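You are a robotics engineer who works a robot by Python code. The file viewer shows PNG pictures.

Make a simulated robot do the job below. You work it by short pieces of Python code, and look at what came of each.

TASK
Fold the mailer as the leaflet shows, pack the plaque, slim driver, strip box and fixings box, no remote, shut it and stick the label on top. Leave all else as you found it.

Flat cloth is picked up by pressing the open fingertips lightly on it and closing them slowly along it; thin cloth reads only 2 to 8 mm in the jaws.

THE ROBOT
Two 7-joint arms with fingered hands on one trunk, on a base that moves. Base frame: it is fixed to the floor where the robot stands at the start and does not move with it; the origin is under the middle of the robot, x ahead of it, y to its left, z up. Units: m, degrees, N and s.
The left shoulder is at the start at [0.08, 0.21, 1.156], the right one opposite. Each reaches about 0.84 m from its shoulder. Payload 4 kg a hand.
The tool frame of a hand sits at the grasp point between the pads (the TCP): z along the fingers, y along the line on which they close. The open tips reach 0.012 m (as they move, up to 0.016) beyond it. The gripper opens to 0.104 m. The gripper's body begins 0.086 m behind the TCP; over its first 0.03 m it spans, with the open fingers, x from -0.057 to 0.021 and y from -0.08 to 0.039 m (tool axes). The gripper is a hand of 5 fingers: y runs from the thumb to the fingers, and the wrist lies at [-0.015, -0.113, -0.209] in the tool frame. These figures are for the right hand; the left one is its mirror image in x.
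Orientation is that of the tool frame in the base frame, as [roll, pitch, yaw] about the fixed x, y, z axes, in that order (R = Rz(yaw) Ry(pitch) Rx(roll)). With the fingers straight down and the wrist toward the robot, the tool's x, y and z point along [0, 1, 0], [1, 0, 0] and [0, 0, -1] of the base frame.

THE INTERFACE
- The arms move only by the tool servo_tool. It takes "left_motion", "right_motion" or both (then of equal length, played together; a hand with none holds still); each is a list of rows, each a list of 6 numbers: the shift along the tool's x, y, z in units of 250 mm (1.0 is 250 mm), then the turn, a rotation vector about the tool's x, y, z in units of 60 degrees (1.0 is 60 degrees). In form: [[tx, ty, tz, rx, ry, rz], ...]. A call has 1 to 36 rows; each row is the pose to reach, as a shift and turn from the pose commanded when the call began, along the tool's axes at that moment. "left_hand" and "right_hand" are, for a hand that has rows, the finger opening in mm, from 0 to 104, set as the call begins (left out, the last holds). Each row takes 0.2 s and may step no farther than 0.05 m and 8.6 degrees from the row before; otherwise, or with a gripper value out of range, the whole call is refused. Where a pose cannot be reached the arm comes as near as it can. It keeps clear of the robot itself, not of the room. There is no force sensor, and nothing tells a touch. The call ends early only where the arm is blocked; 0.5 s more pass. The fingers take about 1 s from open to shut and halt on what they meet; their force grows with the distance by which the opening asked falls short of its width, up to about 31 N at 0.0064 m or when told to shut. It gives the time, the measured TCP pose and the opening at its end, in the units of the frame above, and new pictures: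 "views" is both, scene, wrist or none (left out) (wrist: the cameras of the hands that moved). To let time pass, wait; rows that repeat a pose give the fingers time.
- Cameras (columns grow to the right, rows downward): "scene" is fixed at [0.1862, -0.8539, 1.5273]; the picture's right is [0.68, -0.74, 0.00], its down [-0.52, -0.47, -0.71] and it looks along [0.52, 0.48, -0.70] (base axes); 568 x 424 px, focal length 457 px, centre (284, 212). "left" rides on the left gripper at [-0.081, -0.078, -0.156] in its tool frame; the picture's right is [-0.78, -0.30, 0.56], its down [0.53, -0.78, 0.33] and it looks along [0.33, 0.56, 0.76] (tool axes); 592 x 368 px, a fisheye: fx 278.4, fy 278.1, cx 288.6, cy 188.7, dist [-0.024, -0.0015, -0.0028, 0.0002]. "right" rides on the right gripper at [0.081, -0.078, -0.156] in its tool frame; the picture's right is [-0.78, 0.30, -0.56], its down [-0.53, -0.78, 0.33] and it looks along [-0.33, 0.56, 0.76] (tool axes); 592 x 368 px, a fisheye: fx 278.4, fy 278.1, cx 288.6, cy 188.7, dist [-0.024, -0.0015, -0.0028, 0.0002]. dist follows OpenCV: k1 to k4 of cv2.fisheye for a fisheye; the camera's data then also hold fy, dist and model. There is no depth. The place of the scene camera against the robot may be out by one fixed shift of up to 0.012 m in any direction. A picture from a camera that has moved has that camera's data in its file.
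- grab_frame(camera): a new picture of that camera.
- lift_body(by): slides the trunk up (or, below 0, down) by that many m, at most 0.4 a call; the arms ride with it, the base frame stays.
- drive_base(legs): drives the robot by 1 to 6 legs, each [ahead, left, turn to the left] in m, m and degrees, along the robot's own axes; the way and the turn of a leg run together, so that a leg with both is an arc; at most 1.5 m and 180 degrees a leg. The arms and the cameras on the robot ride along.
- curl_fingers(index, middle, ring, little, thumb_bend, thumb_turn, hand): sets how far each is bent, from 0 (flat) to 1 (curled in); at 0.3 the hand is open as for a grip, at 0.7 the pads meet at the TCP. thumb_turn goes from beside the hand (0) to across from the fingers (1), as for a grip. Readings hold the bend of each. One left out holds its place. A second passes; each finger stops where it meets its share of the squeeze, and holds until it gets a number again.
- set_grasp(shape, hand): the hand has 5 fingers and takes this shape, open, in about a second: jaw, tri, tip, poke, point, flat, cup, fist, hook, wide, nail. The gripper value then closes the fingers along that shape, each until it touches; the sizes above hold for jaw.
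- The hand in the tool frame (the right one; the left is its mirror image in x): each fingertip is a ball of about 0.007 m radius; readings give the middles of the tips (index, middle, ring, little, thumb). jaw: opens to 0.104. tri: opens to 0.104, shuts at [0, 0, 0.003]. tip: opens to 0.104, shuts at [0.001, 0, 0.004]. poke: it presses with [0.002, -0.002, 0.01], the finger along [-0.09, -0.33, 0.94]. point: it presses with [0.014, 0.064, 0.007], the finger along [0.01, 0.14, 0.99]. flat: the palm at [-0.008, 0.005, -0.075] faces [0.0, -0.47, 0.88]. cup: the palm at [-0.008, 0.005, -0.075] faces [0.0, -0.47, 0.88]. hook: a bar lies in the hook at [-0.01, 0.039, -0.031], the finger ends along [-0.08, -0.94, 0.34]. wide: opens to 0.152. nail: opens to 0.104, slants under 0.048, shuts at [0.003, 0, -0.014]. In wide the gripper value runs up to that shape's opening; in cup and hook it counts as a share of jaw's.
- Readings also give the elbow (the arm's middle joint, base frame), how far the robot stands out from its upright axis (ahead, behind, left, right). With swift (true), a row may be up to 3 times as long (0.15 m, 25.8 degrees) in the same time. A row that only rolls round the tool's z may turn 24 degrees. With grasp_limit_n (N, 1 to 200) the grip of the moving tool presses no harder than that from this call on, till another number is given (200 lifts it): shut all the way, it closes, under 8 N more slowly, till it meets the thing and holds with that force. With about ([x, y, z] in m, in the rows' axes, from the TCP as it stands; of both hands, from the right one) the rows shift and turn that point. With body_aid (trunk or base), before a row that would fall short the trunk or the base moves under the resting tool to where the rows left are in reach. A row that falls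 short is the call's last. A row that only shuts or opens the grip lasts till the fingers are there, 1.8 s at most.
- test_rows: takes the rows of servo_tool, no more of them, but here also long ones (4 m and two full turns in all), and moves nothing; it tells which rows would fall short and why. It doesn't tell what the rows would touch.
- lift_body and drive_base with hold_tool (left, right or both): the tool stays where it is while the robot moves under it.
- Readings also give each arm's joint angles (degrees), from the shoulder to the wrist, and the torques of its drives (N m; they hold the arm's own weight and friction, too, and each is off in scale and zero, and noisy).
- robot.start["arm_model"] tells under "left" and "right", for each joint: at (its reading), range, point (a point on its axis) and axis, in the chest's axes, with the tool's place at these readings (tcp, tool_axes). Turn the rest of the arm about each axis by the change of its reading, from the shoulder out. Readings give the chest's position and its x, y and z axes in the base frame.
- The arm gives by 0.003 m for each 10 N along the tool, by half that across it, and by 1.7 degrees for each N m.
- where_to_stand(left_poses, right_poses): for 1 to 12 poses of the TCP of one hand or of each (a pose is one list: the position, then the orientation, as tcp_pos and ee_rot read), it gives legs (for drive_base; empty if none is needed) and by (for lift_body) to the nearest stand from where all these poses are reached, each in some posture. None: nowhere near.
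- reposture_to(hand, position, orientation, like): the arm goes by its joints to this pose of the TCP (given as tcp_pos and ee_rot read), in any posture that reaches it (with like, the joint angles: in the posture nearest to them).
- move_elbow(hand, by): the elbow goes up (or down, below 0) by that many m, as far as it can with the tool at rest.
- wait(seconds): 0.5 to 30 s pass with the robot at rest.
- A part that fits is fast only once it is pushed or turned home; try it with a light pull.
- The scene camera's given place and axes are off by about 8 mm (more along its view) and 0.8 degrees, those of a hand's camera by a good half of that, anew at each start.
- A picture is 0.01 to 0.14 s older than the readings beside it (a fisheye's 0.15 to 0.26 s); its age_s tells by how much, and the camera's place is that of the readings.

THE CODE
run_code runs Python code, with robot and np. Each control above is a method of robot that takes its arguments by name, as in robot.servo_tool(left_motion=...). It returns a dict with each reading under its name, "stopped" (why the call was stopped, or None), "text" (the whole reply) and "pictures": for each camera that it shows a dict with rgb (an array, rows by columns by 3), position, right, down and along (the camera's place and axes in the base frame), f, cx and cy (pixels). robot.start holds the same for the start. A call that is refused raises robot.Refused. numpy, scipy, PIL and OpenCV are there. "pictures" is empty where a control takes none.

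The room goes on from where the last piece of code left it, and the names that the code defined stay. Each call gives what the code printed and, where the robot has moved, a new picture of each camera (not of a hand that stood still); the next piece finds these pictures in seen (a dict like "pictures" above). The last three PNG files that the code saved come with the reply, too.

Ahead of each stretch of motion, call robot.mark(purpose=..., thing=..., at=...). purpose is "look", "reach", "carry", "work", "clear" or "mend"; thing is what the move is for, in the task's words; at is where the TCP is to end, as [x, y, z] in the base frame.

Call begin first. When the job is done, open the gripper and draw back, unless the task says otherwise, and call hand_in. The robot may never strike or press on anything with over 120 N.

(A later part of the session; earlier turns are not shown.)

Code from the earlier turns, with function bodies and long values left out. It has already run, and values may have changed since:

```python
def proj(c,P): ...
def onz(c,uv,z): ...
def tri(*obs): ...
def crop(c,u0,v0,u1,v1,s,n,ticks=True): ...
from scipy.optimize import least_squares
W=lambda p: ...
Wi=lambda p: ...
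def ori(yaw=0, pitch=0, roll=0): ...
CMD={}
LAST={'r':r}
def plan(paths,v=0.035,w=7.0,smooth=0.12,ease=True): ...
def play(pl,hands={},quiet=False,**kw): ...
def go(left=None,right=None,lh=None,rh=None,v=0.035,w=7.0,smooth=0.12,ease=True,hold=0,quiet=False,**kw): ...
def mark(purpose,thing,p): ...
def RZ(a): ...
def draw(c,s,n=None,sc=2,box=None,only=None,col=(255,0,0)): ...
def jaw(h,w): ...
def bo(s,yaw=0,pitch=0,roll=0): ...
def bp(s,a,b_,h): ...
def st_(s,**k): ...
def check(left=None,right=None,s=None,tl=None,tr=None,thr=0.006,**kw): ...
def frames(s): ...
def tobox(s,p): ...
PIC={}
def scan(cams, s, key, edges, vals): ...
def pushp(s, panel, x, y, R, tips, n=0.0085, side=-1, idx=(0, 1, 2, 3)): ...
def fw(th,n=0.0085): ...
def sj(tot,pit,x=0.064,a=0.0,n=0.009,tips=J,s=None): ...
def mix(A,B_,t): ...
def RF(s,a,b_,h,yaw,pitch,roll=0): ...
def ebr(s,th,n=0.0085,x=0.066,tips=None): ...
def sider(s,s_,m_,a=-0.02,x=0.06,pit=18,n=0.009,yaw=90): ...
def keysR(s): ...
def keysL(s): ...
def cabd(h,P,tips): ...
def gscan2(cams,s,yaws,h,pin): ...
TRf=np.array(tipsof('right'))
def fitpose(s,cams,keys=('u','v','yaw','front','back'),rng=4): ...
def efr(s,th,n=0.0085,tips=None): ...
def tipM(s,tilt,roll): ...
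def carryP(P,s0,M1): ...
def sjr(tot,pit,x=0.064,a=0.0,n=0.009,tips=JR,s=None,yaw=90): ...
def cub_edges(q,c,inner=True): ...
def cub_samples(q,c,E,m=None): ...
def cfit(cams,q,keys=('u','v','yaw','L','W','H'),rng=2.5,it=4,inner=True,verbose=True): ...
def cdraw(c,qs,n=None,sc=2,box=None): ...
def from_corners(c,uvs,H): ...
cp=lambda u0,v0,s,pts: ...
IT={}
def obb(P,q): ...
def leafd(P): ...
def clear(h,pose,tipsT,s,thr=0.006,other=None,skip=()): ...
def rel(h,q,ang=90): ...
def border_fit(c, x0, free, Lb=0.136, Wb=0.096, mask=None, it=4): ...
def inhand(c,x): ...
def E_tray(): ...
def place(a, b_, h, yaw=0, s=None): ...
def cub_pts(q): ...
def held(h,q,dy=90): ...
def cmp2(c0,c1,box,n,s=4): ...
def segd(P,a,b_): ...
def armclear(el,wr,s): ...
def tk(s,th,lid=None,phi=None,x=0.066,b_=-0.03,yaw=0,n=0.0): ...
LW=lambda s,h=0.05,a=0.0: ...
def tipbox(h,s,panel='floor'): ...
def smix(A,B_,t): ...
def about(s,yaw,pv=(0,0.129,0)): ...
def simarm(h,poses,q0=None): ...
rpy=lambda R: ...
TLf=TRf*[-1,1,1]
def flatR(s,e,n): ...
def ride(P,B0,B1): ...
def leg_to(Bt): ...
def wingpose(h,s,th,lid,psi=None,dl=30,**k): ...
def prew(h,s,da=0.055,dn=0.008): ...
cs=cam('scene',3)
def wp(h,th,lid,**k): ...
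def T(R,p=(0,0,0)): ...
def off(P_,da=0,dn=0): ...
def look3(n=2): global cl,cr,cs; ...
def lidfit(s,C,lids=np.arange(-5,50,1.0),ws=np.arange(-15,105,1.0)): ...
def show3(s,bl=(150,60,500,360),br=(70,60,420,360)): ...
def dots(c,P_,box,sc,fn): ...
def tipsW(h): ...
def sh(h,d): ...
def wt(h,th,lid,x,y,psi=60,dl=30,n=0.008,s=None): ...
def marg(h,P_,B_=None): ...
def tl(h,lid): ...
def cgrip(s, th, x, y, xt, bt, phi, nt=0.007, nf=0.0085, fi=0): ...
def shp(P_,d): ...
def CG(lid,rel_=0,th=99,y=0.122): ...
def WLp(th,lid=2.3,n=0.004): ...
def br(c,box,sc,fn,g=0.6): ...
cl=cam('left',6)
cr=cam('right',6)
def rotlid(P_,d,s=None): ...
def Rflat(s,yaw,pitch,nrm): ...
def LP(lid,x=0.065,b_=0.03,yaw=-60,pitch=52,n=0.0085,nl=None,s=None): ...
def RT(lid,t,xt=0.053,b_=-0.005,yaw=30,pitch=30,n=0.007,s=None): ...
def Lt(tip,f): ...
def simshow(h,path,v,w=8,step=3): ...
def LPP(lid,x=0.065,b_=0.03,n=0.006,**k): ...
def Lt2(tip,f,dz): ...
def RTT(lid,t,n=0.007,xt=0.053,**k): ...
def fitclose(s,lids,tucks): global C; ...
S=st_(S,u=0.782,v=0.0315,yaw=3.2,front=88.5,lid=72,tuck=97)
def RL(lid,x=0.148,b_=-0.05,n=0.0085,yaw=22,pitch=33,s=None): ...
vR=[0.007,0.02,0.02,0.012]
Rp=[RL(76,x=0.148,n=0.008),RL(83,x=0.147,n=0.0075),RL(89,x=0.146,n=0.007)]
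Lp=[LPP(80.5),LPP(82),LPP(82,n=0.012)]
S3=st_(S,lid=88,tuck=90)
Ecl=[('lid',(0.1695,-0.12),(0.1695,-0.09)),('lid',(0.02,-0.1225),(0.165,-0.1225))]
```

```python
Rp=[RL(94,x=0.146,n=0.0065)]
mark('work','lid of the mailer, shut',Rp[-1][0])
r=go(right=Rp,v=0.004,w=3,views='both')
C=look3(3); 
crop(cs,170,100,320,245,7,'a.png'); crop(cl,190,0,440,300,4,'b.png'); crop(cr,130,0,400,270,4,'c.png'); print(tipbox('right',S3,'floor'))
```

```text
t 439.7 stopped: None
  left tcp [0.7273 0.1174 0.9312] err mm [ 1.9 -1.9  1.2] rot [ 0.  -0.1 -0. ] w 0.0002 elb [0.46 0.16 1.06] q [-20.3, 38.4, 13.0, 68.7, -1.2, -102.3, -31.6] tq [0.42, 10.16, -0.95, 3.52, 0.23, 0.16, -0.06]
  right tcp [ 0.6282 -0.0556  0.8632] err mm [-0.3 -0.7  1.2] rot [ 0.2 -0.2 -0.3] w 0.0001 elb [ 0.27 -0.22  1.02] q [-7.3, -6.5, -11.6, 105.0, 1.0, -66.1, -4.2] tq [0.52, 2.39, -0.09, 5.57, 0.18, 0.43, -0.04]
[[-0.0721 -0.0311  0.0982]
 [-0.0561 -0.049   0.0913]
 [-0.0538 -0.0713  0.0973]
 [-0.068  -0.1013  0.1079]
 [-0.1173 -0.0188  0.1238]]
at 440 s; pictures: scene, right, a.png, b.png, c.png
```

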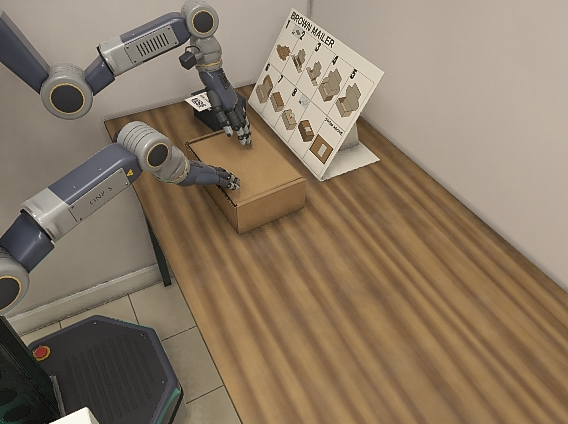

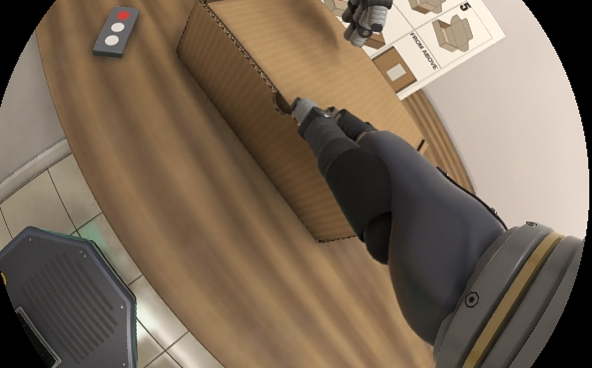

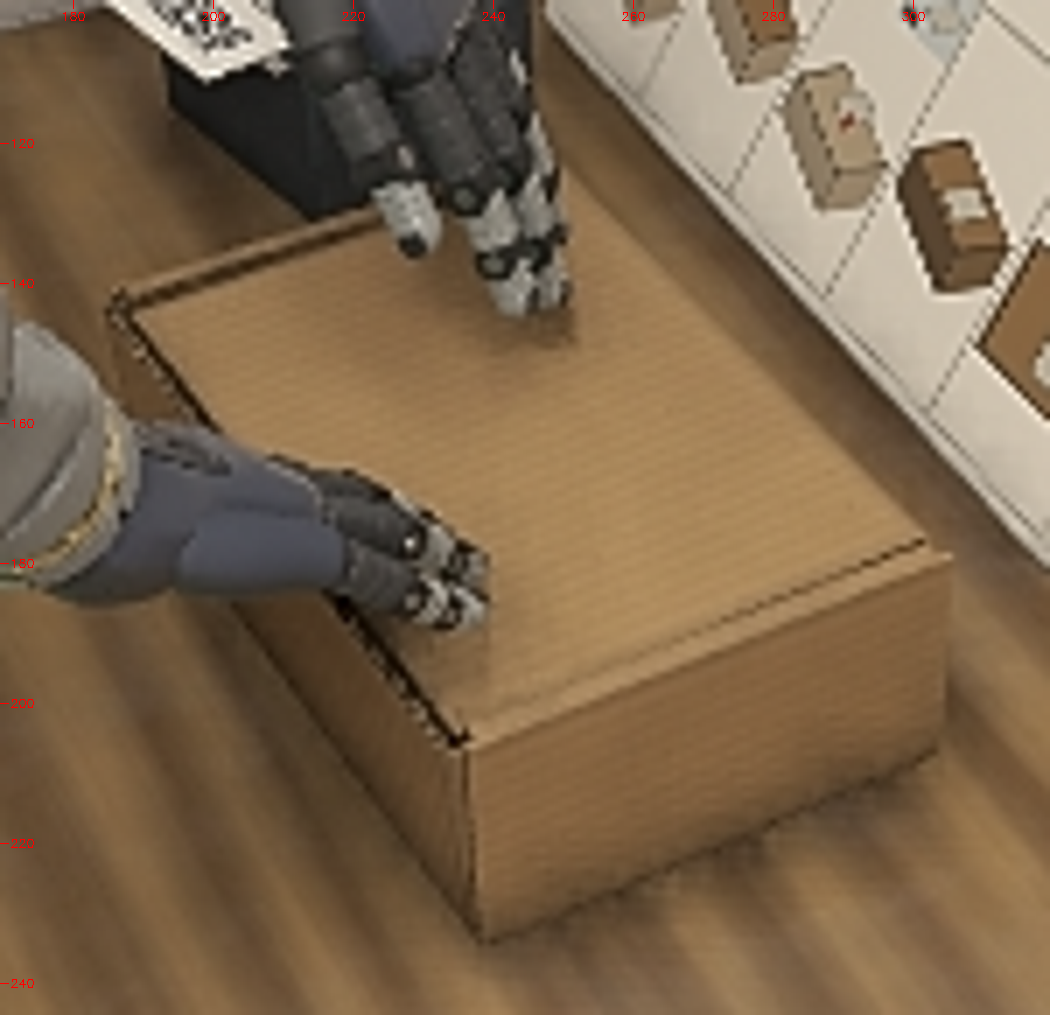

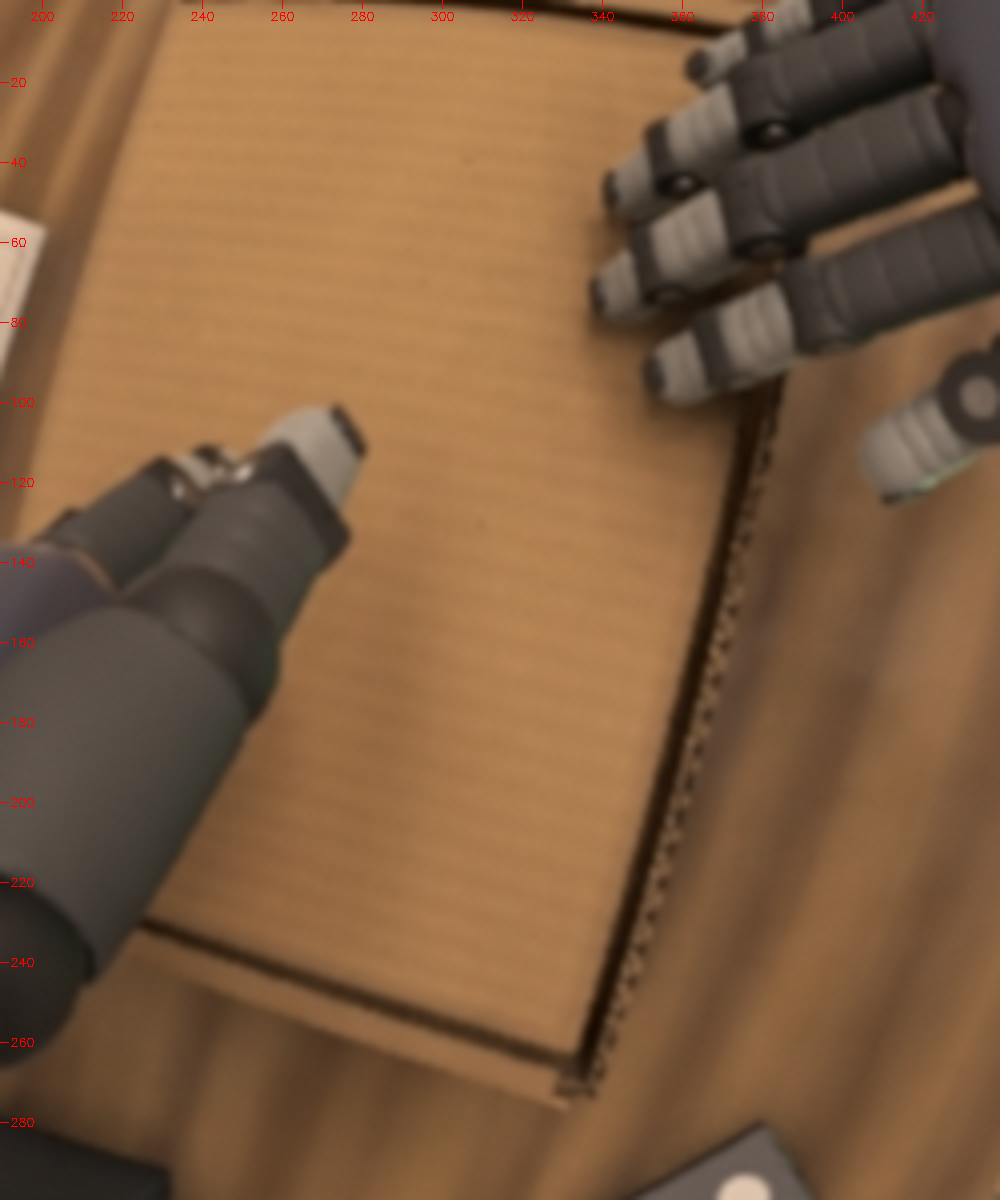

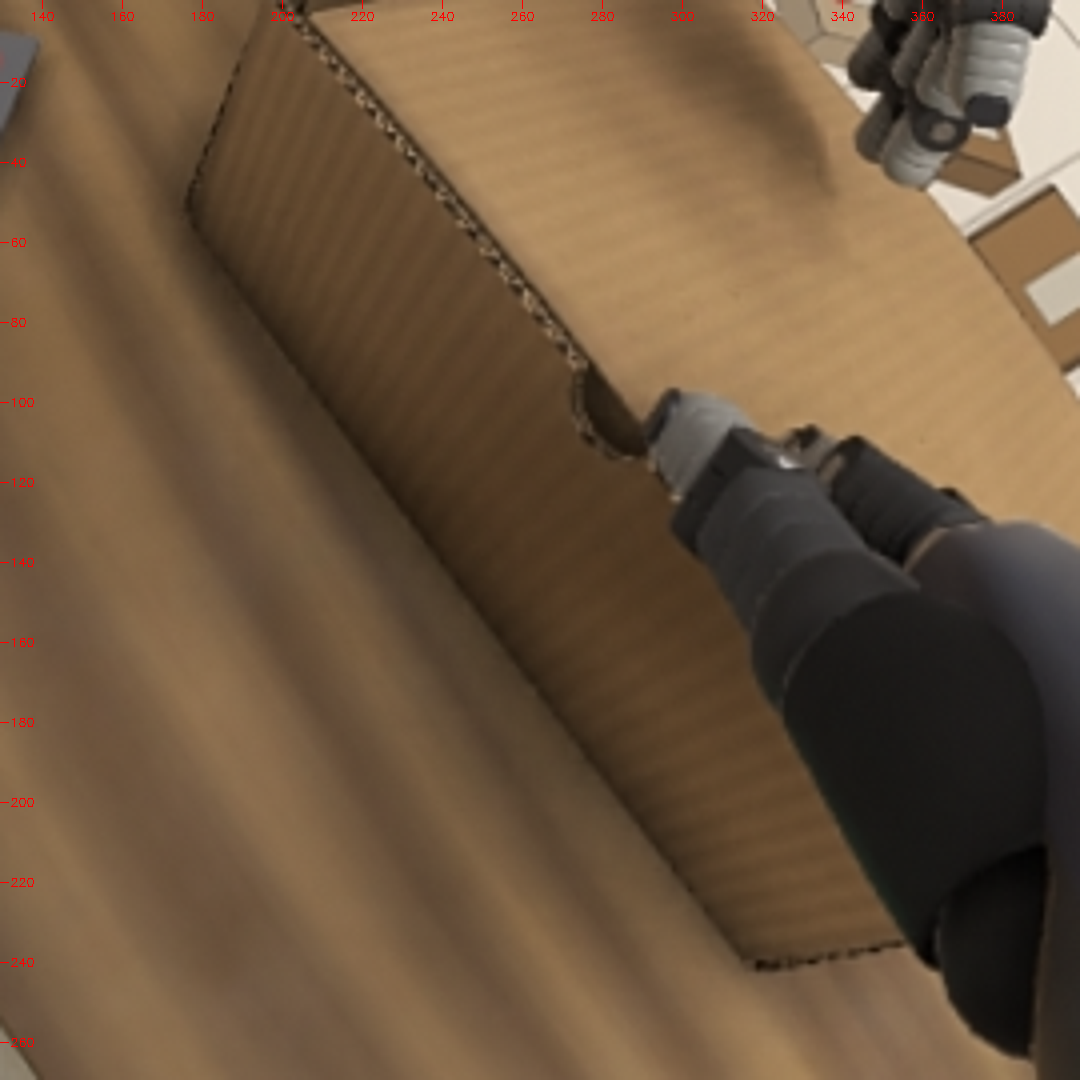

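```python
S=st_(S,lid=93,tuck=88)
print(IT['label'],IT['disp'])
lab_yaw=11.5; el_=np.array([np.cos(np.radians(lab_yaw)),np.sin(np.radians(lab_yaw)),0]); near=np.array([0.824,0.351,0.853])-el_*0.0575
for pitch in (50,55,60):
    R=ori(lab_yaw,pitch); G=(near+el_*0.013,R)
    print(pitch,np.round(R[:,2],2),'wrist',np.round(G[0]+R@np.array([0.015,-0.113,-0.209]),3),'cam',np.round(G[0]+R@np.array([-0.081,-0.078,-0.156]),3),marg('left',G),clear('left',G,np.array(jaw('left',26)),frames(S),0.02))
R=ori(lab_yaw,55); Gpre=(near-el_*0.04+np.array([0,0,0.012]),R)
c0=CMD['left']
Lp=[(c0[0]+np.array([0,0,0.03]),c0[1]),(np.array([0.72,0.22,0.96]),mix(c0,Gpre,0.45)[1]),Gpre]
simshow('left',Lp,0.035)
print(clear('left',Gpre,TLf,frames(S),0.03),clear('left',Gpre,np.array(jaw('left',104)),frames(S),0.03))
```

```text
{'u': 0.8235036813603547, 'v': 0.3487903797087868, 'yaw': 11.513883841508736, 'L': 0.11449218923085806, 'W': 0.07980847478507673, 'H': 0.002, 'z': 0.85} {'u': 0.8518091933549882, 'v': 0.3509077327402834, 'yaw': -79.24995789187587, 'L': 0.11978169917886766, 'W': 0.10790981292622176, 'H': 0.0716465985891758}
50 [ 0.75  0.15 -0.64] wrist [0.549 0.31  0.901] cam [0.63  0.229 0.894] 62 {'t0-disp': 7, 't1-disp': 7, 't2-disp': 11, 't0-label': 7, 't1-label': 6, 't2-label': 10, 't3-label': 19, 'tt-label': 4}
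55 [ 0.8   0.16 -0.57] wrist [0.546 0.31  0.88 ] cam [0.627 0.228 0.879] 57 {'t0-disp': 9, 't1-disp': 8, 't2-disp': 12, 'tt-disp': 20, 't0-label': 8, 't1-label': 8, 't2-label': 11, 't3-label': 19, 'tt-label': 6}
60 [ 0.85  0.17 -0.5 ] wrist [0.545 0.309 0.86 ] cam [0.626 0.228 0.863] 51 {'t0-disp': 10, 't1-disp': 10, 't2-disp': 14, 'tt-disp': 18, 't0-label': 9, 't1-label': 9, 't2-label': 12, 't3-label': 19, 'tt-label': 7}
    [0.47, 0.16, 1.07] [0.75, 0.14, 1.18] [-20, 40, 13, 70, -2, -105, -31]
    [0.41, 0.18, 1.03] [0.66, 0.2, 1.19] [-19, 25, 17, 94, 2, -94, -31]
    [0.31, 0.21, 1.01] [0.58, 0.25, 1.14] [-17, 5, 23, 107, 12, -67, -29]
    [0.22, 0.23, 1.02] [0.52, 0.28, 1.04] [-17, -12, 25, 100, 29, -23, -34]
    [0.23, 0.33, 1.04] [0.49, 0.3, 0.91] [-63, -25, 47, 76, 51, 32, -28]
    [0.23, 0.33, 1.04] [0.49, 0.3, 0.89] [-67, -23, 49, 71, 49, 39, -23]
{} {'tt-table': 26}
at 440 s; pictures: none, as the robot has not moved
```

```python
Rg=ori(lab_yaw,55); G=(near+el_*0.013,Rg)
Gup=(G[0]+np.array([-0.005,0,0.075]),Rg)
Pl=(bp(S,-0.025,-0.02,0.089+0.065),bo(S,0,55))
full=Lp+[G,Gup,((Gup[0]+Pl[0])/2+np.array([0,0,0.03]),mix(Gup,Pl,0.5)[1]),Pl]
pl=plan({'left':full},0.02,5,0.05,True)['left']; o=simarm('left',pl)
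for x,P_ in list(zip(o,pl))[::4]+[(o[-1],pl[-1])]: print(np.round(P_[0],2),np.round(x[0],2).tolist(),np.round(x[1],2).tolist(),np.round(x[3]).astype(int).tolist())
def RH(a,b_,h,yaw=65,pitch=28): R=Rflat(S,yaw,pitch,[0,0,-1]); return (bp(S,a,b_,h)-R@TRf[1],R)
Rw=RH(0.035,-0.135,0.145)
Rp=[shp(CMD['right'],[0,0,0.02]),(RH(-0.02,-0.10,0.14,45,30)),Rw]
simshow('right',Rp,0.03)
Lp=[(c0[0]+np.array([0,0,0.03]),c0[1]),(np.array([0.72,0.22,0.96]),mix(c0,Gpre,0.45)[1]),Gpre]
check(Lp,Rp,S,v=[0.012,0.035,0.035],w=8,thr=0.02)
```

```text
[0.73 0.12 0.94] [0.47, 0.16, 1.07] [0.75, 0.14, 1.18] [-20, 39, 13, 69, -1, -104, -31]
[0.72 0.15 0.96] [0.43, 0.18, 1.04] [0.69, 0.19, 1.19] [-19, 30, 16, 88, 0, -99, -31]
[0.72 0.2  0.96] [0.36, 0.2, 1.02] [0.61, 0.23, 1.17] [-18, 14, 21, 104, 7, -82, -30]
[0.72 0.24 0.94] [0.27, 0.22, 1.01] [0.55, 0.27, 1.1] [-17, -3, 24, 107, 17, -51, -28]
[0.72 0.28 0.9 ] [0.21, 0.24, 1.03] [0.51, 0.29, 1.01] [-22, -15, 29, 96, 40, -12, -41]
[0.73 0.33 0.87] [0.23, 0.34, 1.04] [0.49, 0.3, 0.91] [-66, -25, 48, 74, 53, 35, -27]
[0.78 0.34 0.87] [0.27, 0.32, 1.03] [0.54, 0.31, 0.9] [-86, -20, 72, 65, 46, 34, -21]
[0.77 0.31 0.93] [0.25, 0.3, 1.03] [0.54, 0.28, 0.96] [-66, -17, 58, 82, 50, 22, -33]
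[0.77 0.24 0.95] [0.24, 0.27, 1.02] [0.53, 0.21, 0.98] [-52, -13, 37, 88, 63, 24, -53]
[0.77 0.16 0.96] [0.25, 0.26, 1.02] [0.53, 0.14, 0.99] [-51, -9, 25, 88, 74, 32, -68]
[0.76 0.08 0.95] [0.28, 0.24, 1.01] [0.52, 0.07, 0.97] [-55, -3, 18, 81, 75, 41, -70]
[0.76 0.01 0.94] [0.3, 0.21, 1.01] [0.52, 0.01, 0.96] [-59, 4, 14, 73, 74, 48, -71]
[0.76 0.01 0.94] [0.3, 0.21, 1.01] [0.52, 0.01, 0.96] [-59, 4, 14, 73, 74, 48, -71]
    [0.28, -0.21, 1.02] [0.55, -0.11, 1.09] [-7, -5, -11, 107, 1, -69, -5]
    [0.33, -0.2, 1.01] [0.61, -0.2, 1.11] [3, 4, 0, 102, 23, -80, -41]
    [0.42, -0.21, 1.03] [0.7, -0.28, 1.12] [11, 22, 4, 82, 33, -91, -68]
    [0.46, -0.23, 1.05] [0.75, -0.31, 1.12] [15, 32, 4, 67, 35, -94, -79]
left 16 {}
right 16 {'t0-front': (13, 0), 't1-front': (19, 0), 't0-lid': (5, 0), 't1-lid': (-2, 0), 't2-lid': (4, 0), 't3-lid': (15, 0), 't0-tuck': (8, 0), 't1-tuck': (13, 0), 't2-tuck': (18, 0), 't3-tuck': (19, 0)}
16 rows: every row is in reach
left fingertips at the last pose, as now bent (base frame): [[0.83, 0.058, 0.959], [0.843, 0.079, 0.963], [0.837, 0.102, 0.96], [0.817, 0.126, 0.949], [0.786, 0.035, 0.939]]
right fingertips at the last pose, as now bent (base frame): [[0.721, -0.358, 0.933], [0.744, -0.366, 0.927], [0.756, -0.386, 0.932], [0.756, -0.419, 0.941], [0.674, -0.369, 0.955]]
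at 440 s; pictures: scene
```

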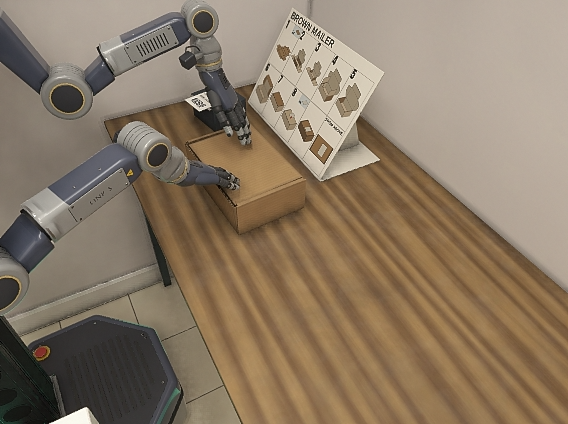

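```python
mark('reach','label',Gpre[0])
r=go(left=Lp,right=Rp,v=[0.012,0.035,0.035],w=8)
r=robot.set_grasp(shape='jaw',hand='left'); LAST['r']=r
C=look3(4); PIC['lp']=cl; PIC['sp']=cs; PIC['rp']=cr
crop(cs,170,70,320,245,6,'a.png'); crop(cl,120,40,420,300,4,'b.png'); crop(cr,60,0,420,300,3,'c.png')
```

```text
t 444.1 stopped: None
  left tcp [0.7289 0.3309 0.8651] err mm [ 0.5 -0.6  0.1] rot [-0.1  0.1  0.3] w 0.0002 elb [0.23 0.32 1.04] q [-63.0, -22.1, 48.6, 71.0, 44.8, 37.2, -21.0] tq [0.31, -1.36, 1.07, 4.09, -0.43, 0.97, -0.05]
  right tcp [ 0.7727 -0.196   0.9082] err mm [-1.7 -0.8  0.6] rot [0.2 0.2 0.1] w 0.0001 elb [ 0.46 -0.24  1.05] q [16.9, 31.8, -0.2, 68.0, 37.1, -93.3, -78.0] tq [0.41, 10.48, 0.24, 5.8, 0.87, 0.16, 0.05]
at 445 s; pictures: scene, right, left, a.png, b.png, c.png
```

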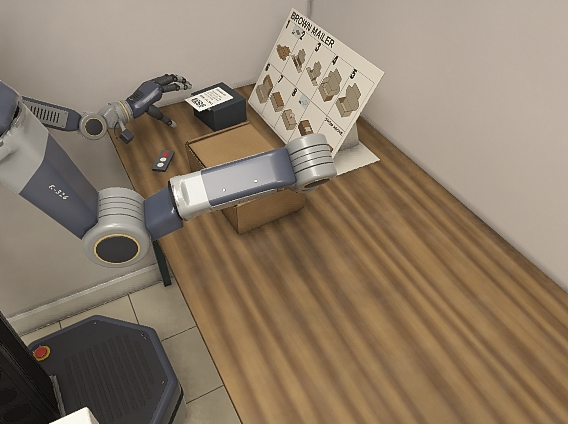

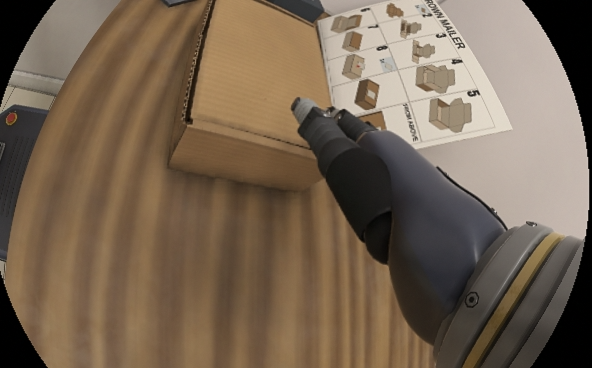

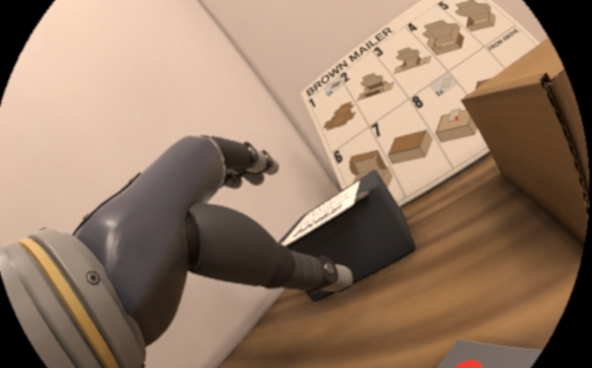

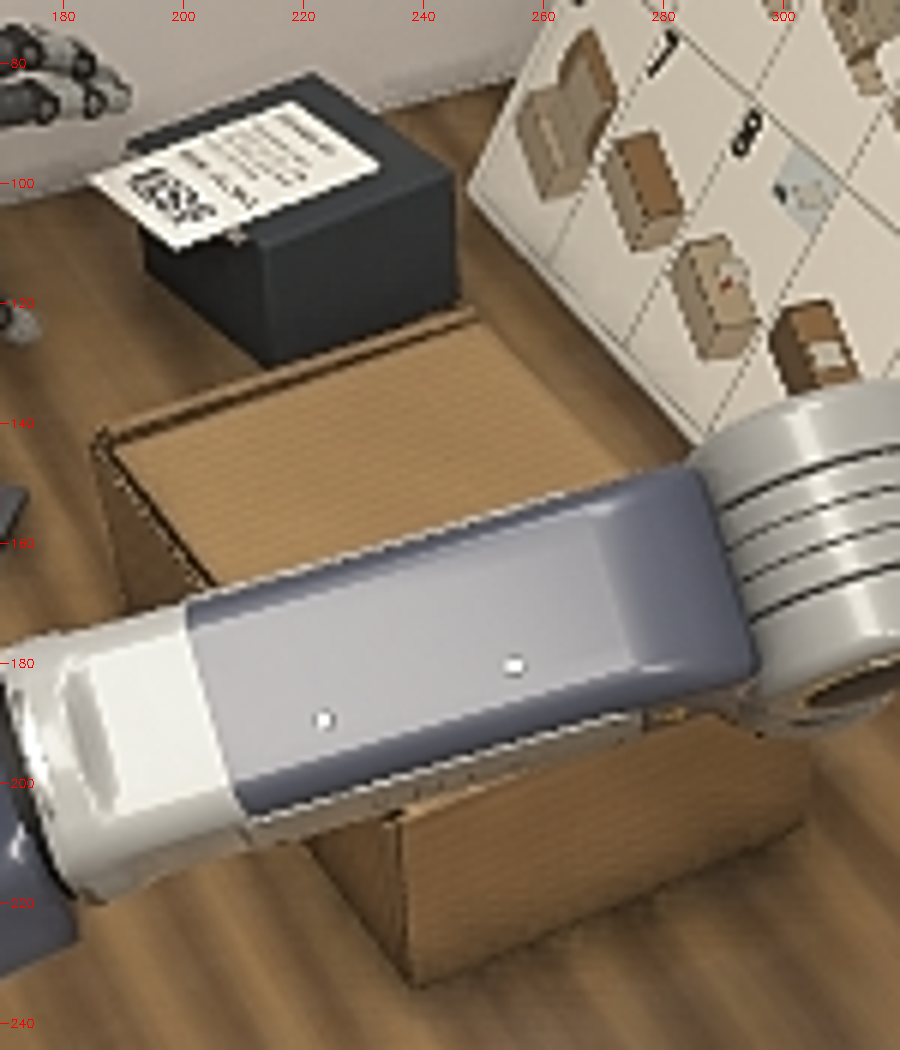

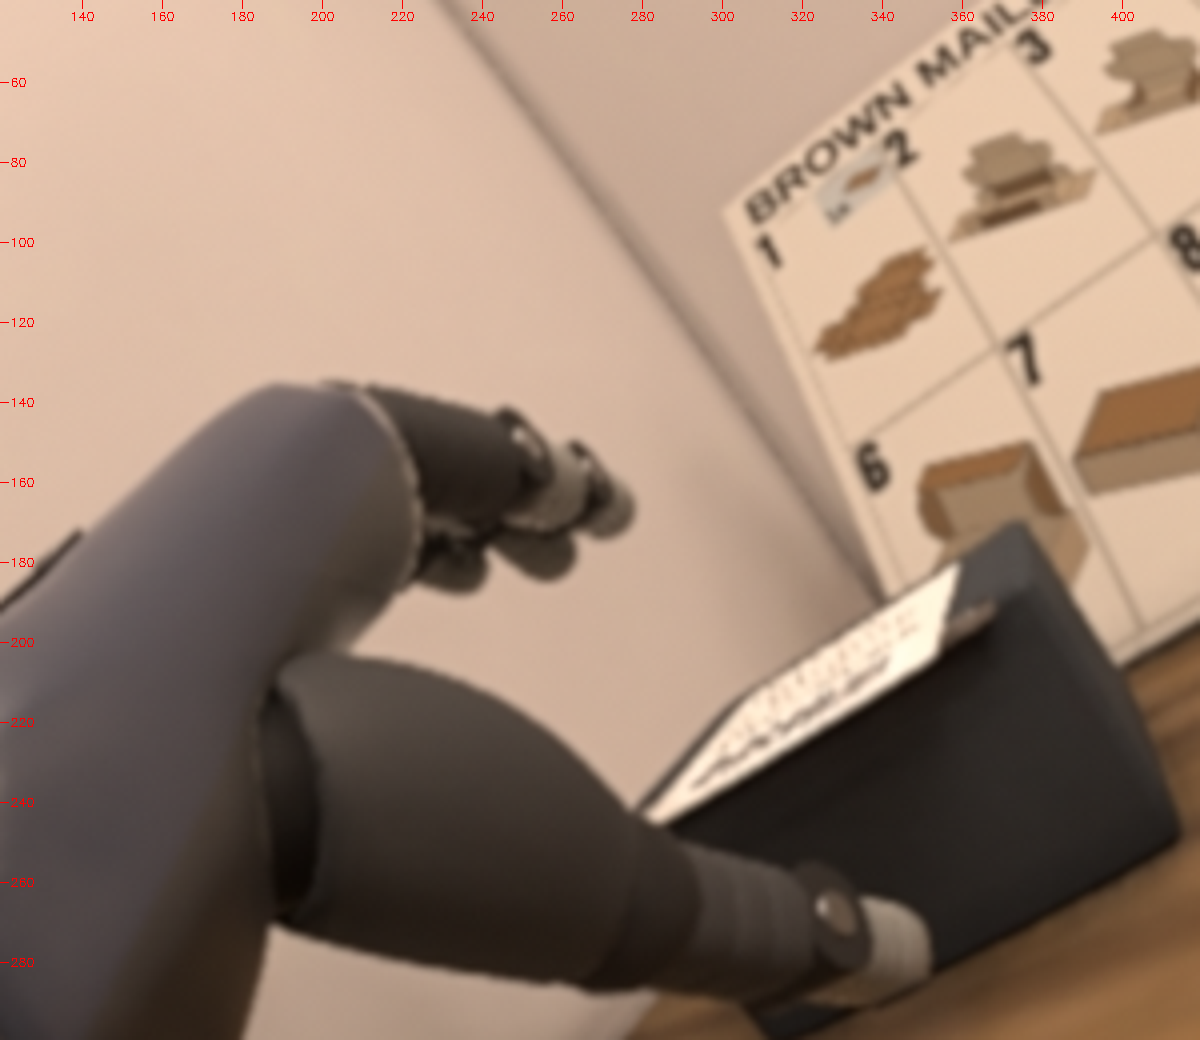

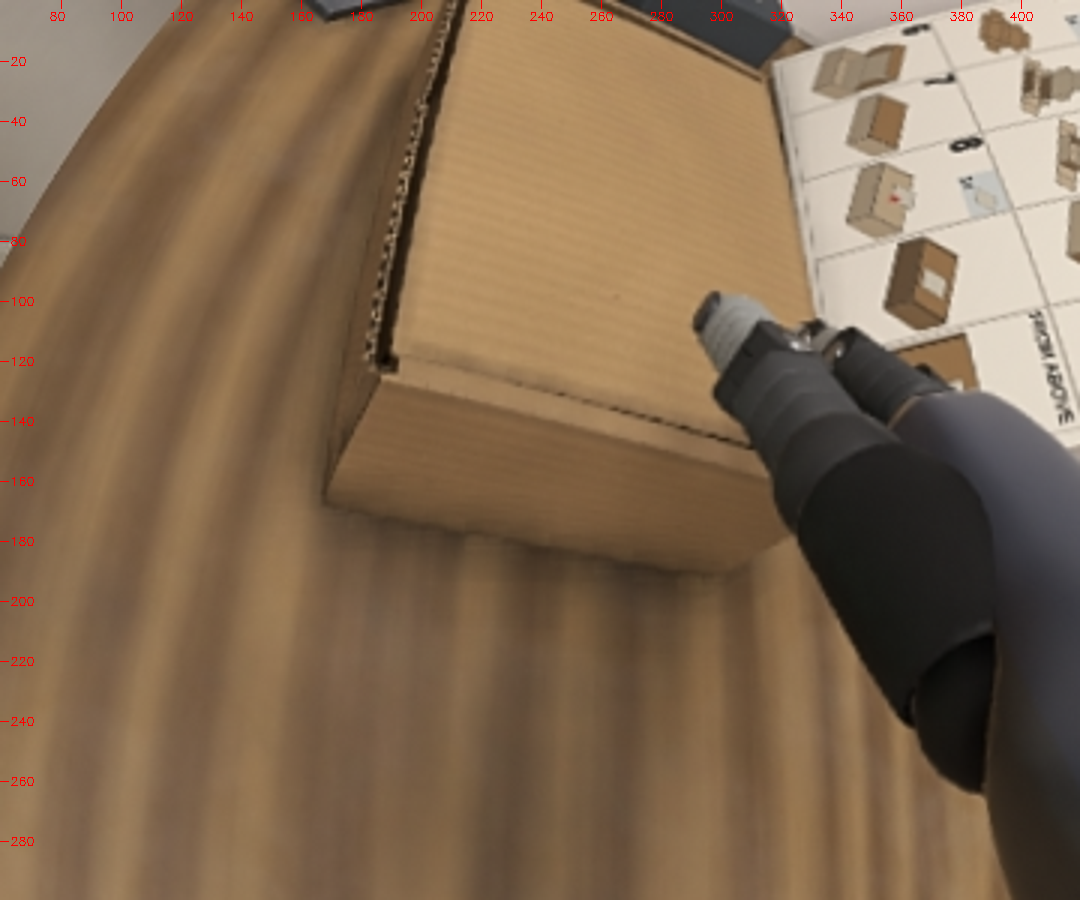

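```python
crop(cs,178,76,248,122,14,'a.png'); crop(cl,265,165,385,265,9,'b.png'); crop(PIC['lw0'],50,65,180,205,7,'c.png')
```

```text
at 445 s; pictures: a.png, b.png, c.png
```

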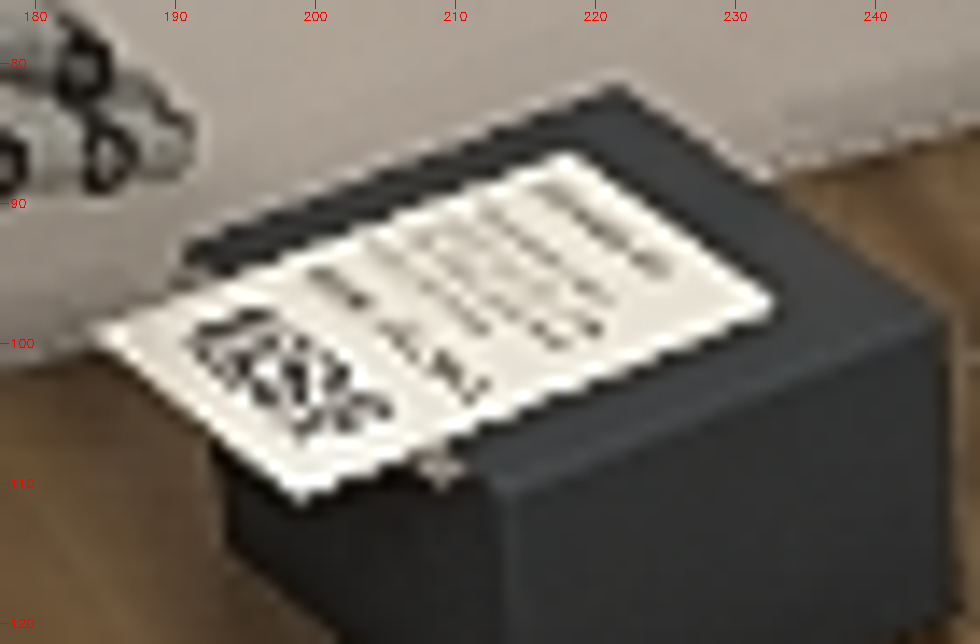

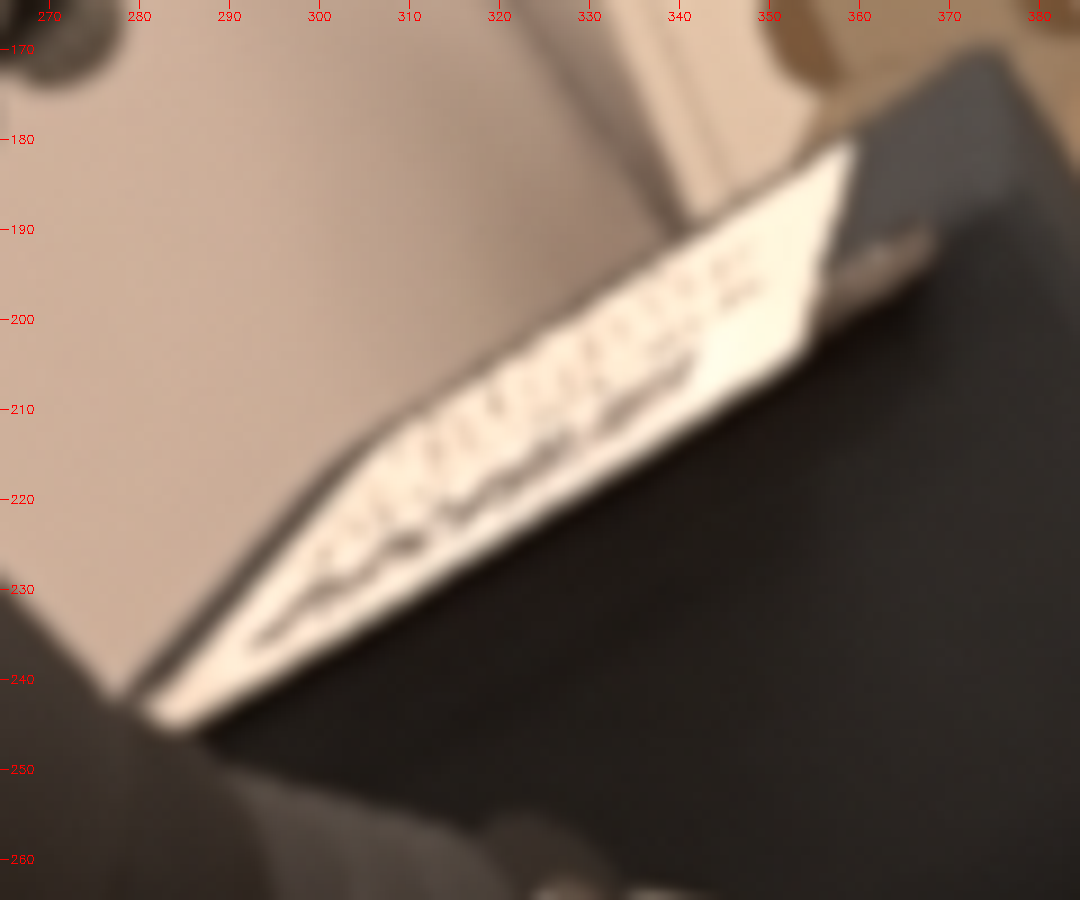

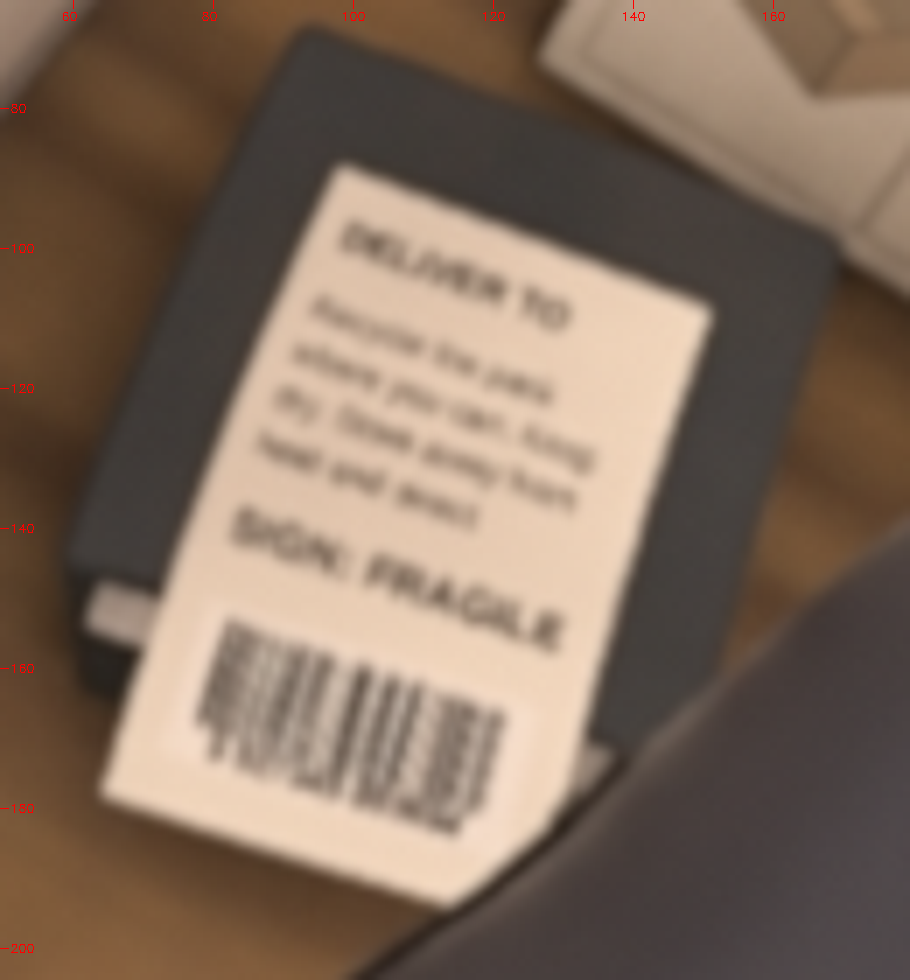

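```python
c_w=PIC['lw0']
obs={'NL':[(cs,(183.7,99.3)),(c_w,(63.6,178.5))],'NR':[(cs,(198.7,111.6)),(cl,(354.2,203.8))],
     'FR':[(cs,(233.2,97.1)),(cl,(359.8,179.3)),(c_w,(151.7,108.7))],'FL':[(cs,(217.8,85.9)),(c_w,(98,87.3)),(cl,(306.5,213.5))]}
for k,o in obs.items(): p,e=tri(*o); print(k,np.round(Wi(p),4),np.round(e,4))
SG={'NL':(-1,1),'NR':(-1,-1),'FR':(1,-1),'FL':(1,1)}
def lf(x,ws):
    u,v,z,yw,L_,W_=x; R=RZ(yw); out=[]
    for k,o in obs.items():
        P_=np.array([u,v,z])+R@np.array([SG[k][0]*L_/2,SG[k][1]*W_/2,0])
        for c_,uv in o: out+=list((proj(c_,W(P_[None]))[0]-uv)*(ws if c_ is cs else 1))
    return np.array(out)
for ws in (1,0.3):
    so=least_squares(lf,[0.824,0.351,0.853,11.5,0.115,0.08],args=(ws,),x_scale=[1e-3,1e-3,1e-3,1,1e-3,1e-3]); print(np.round(so.x,4),np.round(so.fun,1))
print('bar',np.round(Wi(onz(c_w,(64,152),0.850)),4),np.round(Wi(tri((cs,(209.5,109.2)),(cl,(367.5,191.5)))[0]),4))
print('left tips',np.round(tipsW('left'),4)); print([np.round(x,1) for x in proj(cl,W(tipsW('left')))]); print([np.round(x,1) for x in proj(cs,W(tipsW('left')))])
```

```text
NL [0.7568 0.3673 0.8569] [0.0004 0.0004]
NR [0.7718 0.2929 0.8556] [0.0009 0.0009]
FR [0.8833 0.3143 0.8576] [0.0008 0.0005 0.0007]
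FL [0.8685 0.3896 0.8582] [0.0006 0.0009 0.0011]
[ 0.82    0.3413  0.8571 10.9536  0.114   0.0763] [ 0.  -0.2 -0.6  0.1 -0.4 -0.7 -0.1 -0.8 -0.4  0.2  0.4  0.5 -0.2 -0.4 -0.   0.5 -0.6  0.   1.2 -0. ]
[ 0.8198  0.3412  0.8572 10.9033  0.1138  0.0762] [ 0.  -0.1 -0.6  0.1 -0.1 -0.2 -0.3 -0.8 -0.1  0.1  0.4  0.5 -0.3 -0.3 -0.   0.2 -0.6  0.2  1.2 -0.1]
bar [0.7838 0.3827 0.85  ] [0.8023 0.2893 0.8548]
left tips [[0.7649 0.3324 0.9122]
 [0.7646 0.3496 0.9131]
 [0.758  0.3658 0.9193]
 [0.7363 0.3777 0.9248]
 [0.7056 0.3152 0.8202]]
[array([273.3, 171.3]), array([258.5, 181.3]), array([238.1, 186.9]), array([210.6, 195.8]), array([330.8, 302.5])]
[array([188.4,  86.5]), array([186. ,  83.3]), array([181.3,  79.1]), array([171.8,  77.1]), array([174.4, 124.5])]
at 445 s; pictures: none, as the robot has not moved
```

```python
LAB=dict(c=np.array([0.820,0.3415,0.8568]),yaw=10.9,L=0.114,W=0.076)
el_=RZ(LAB['yaw'])[:,0]; near=LAB['c']-el_*LAB['L']/2
Rg=ori(LAB['yaw'],58); G=(near+el_*0.013+np.array([0,0,0.0015]),Rg)
print(clear('left',G,np.array(jaw('left',30)),frames(S),0.02),np.round(G[0]+Rg@np.array([0.015,-0.113,-0.209]),3))
mark('reach','label',G[0])
r=go(left=[(G[0]-el_*0.022+np.array([0,0,0.002]),Rg),G],lh=30,v=[0.008,0.008],w=3,views='both')
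C=look3(4); TW=tipsW('left'); print(np.round(TW,4))
cor=[LAB['c']+RZ(LAB['yaw'])@np.array([a_*LAB['L']/2,b_*LAB['W']/2,0]) for a_,b_ in SG.values()]
dots(cl,np.vstack([TW,cor]),(220,130,400,290),6,'a.png'); dots(cs,np.vstack([TW,cor]),(160,70,250,135),11,'b.png')
```

```text
{'t0-disp': 17, 't1-disp': 17, 't0-label': 16, 't1-label': 15, 't2-label': 18, 'tt-label': 4} [0.541 0.303 0.873]
t 447.8 stopped: None
  left tcp [0.7767 0.3323 0.8591] err mm [-0.1 -0.8  0.8] rot [-0.1  0.1  0.2] w 0.0294 elb [0.28 0.31 1.03] q [-88.5, -16.3, 76.4, 58.7, 35.3, 39.9, -13.3] tq [0.73, -3.18, 0.53, 4.23, -0.3, 1.08, -0.02]
  right tcp [ 0.7727 -0.1961  0.9081] err mm [-1.7 -0.9  0.5] rot [0.2 0.2 0.1] w 0.0001 elb [ 0.46 -0.24  1.05] q [16.9, 31.8, -0.2, 68.1, 37.1, -93.3, -78.0] tq [0.49, 11.0, 0.15, 5.39, 0.88, 0.17, 0.04]
[[0.7912 0.3297 0.8752]
 [0.7895 0.3469 0.8752]
 [0.7827 0.361  0.877 ]
 [0.7715 0.3757 0.887 ]
 [0.7664 0.3306 0.8374]]
at 448 s; pictures: scene, left, a.png, b.png
```

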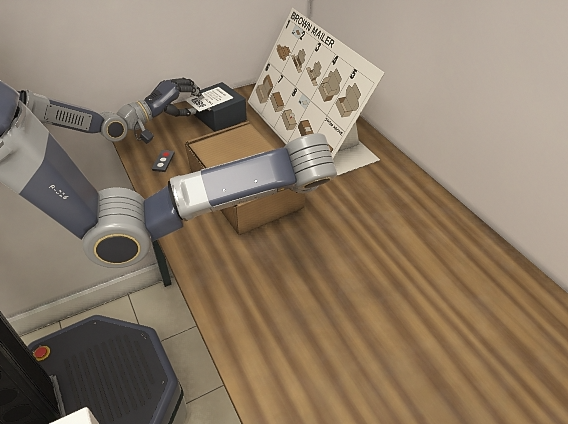

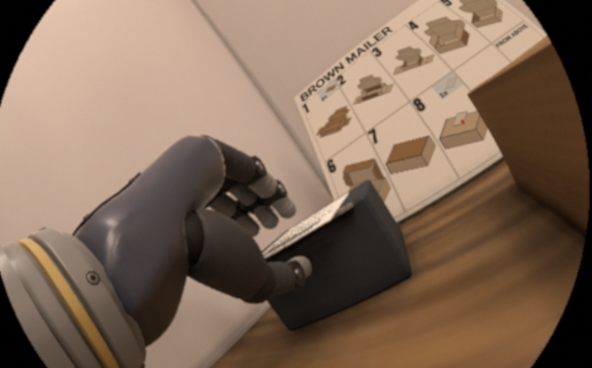

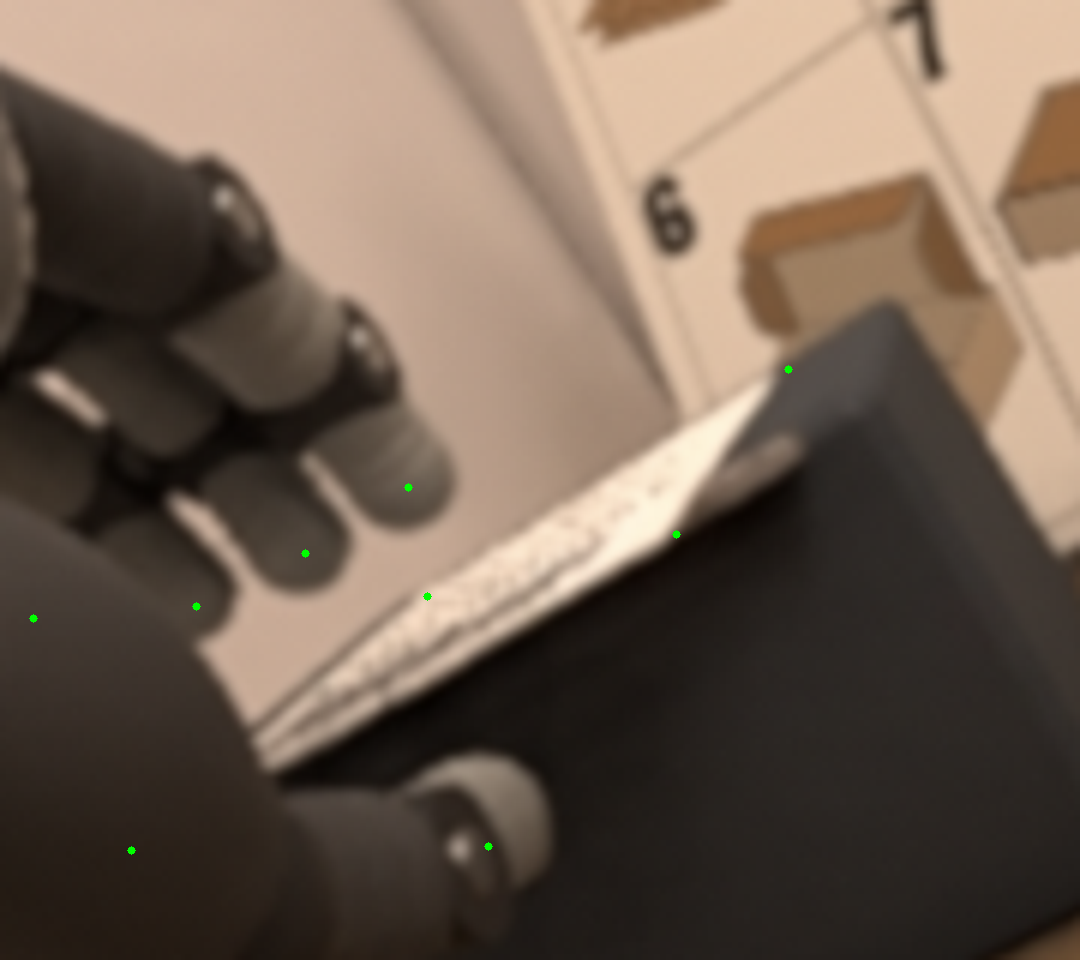

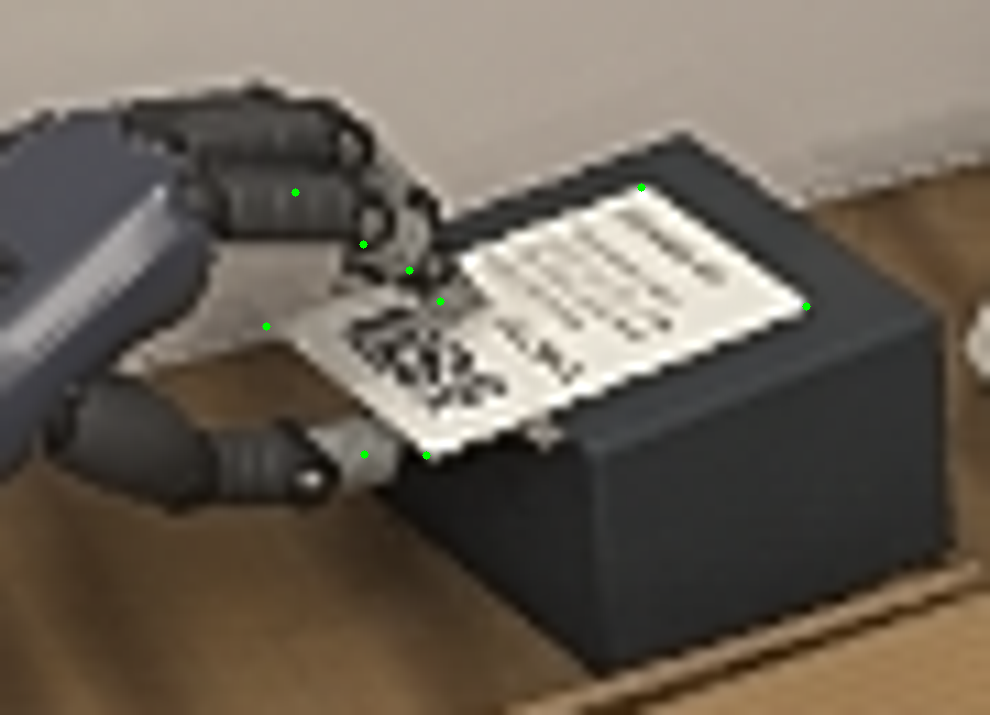

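```python
mark('reach','label',G[0])
PIC['lb0']=cl
r=play({'left':[G]*4},{'left':0,'right':None},False,grasp_limit_n=15,views='both')
C=look3(4); TW=tipsW('left'); print(np.round(TW,4),r['left_bend'],r['left_fingertips'])
dots(cl,cor,(220,130,400,290),6,'a.png'); dots(cs,cor,(160,70,250,135),11,'b.png')
```

```text
t 449.9 stopped: None
  left tcp [0.777  0.3316 0.8598] err mm [ 0.2 -1.6  1.5] rot [ 0.3 -0.8  0.3] w 0.0026 elb [0.28 0.31 1.03] q [-88.9, -16.3, 76.7, 58.3, 35.1, 41.0, -13.2] tq [0.1, -2.69, 0.3, 2.35, -0.08, 0.23, 0.05]
  right tcp [ 0.7725 -0.1962  0.9081] err mm [-1.8 -1.   0.5] rot [0.2 0.2 0.1] w 0.0001 elb [ 0.46 -0.24  1.04] q [16.9, 31.8, -0.2, 68.0, 37.1, -93.3, -78.0] tq [0.44, 10.97, 0.24, 5.39, 0.85, 0.16, 0.06]
[[0.7857 0.3269 0.8628]
 [0.7814 0.3443 0.8634]
 [0.773  0.3585 0.8629]
 [0.7604 0.3711 0.8695]
 [0.7751 0.3305 0.8519]] [0.7, 0.7, 0.71, 0.71, 0.69, 1.0] [[-0.0063, 0.0066, 0.005], [0.0116, 0.0066, 0.004], [0.0272, 0.0033, -0.0004], [0.042, 0.0038, -0.0123], [-0.0007, -0.0078, 0.0023]]
at 450 s; pictures: scene, left, a.png, b.png
```

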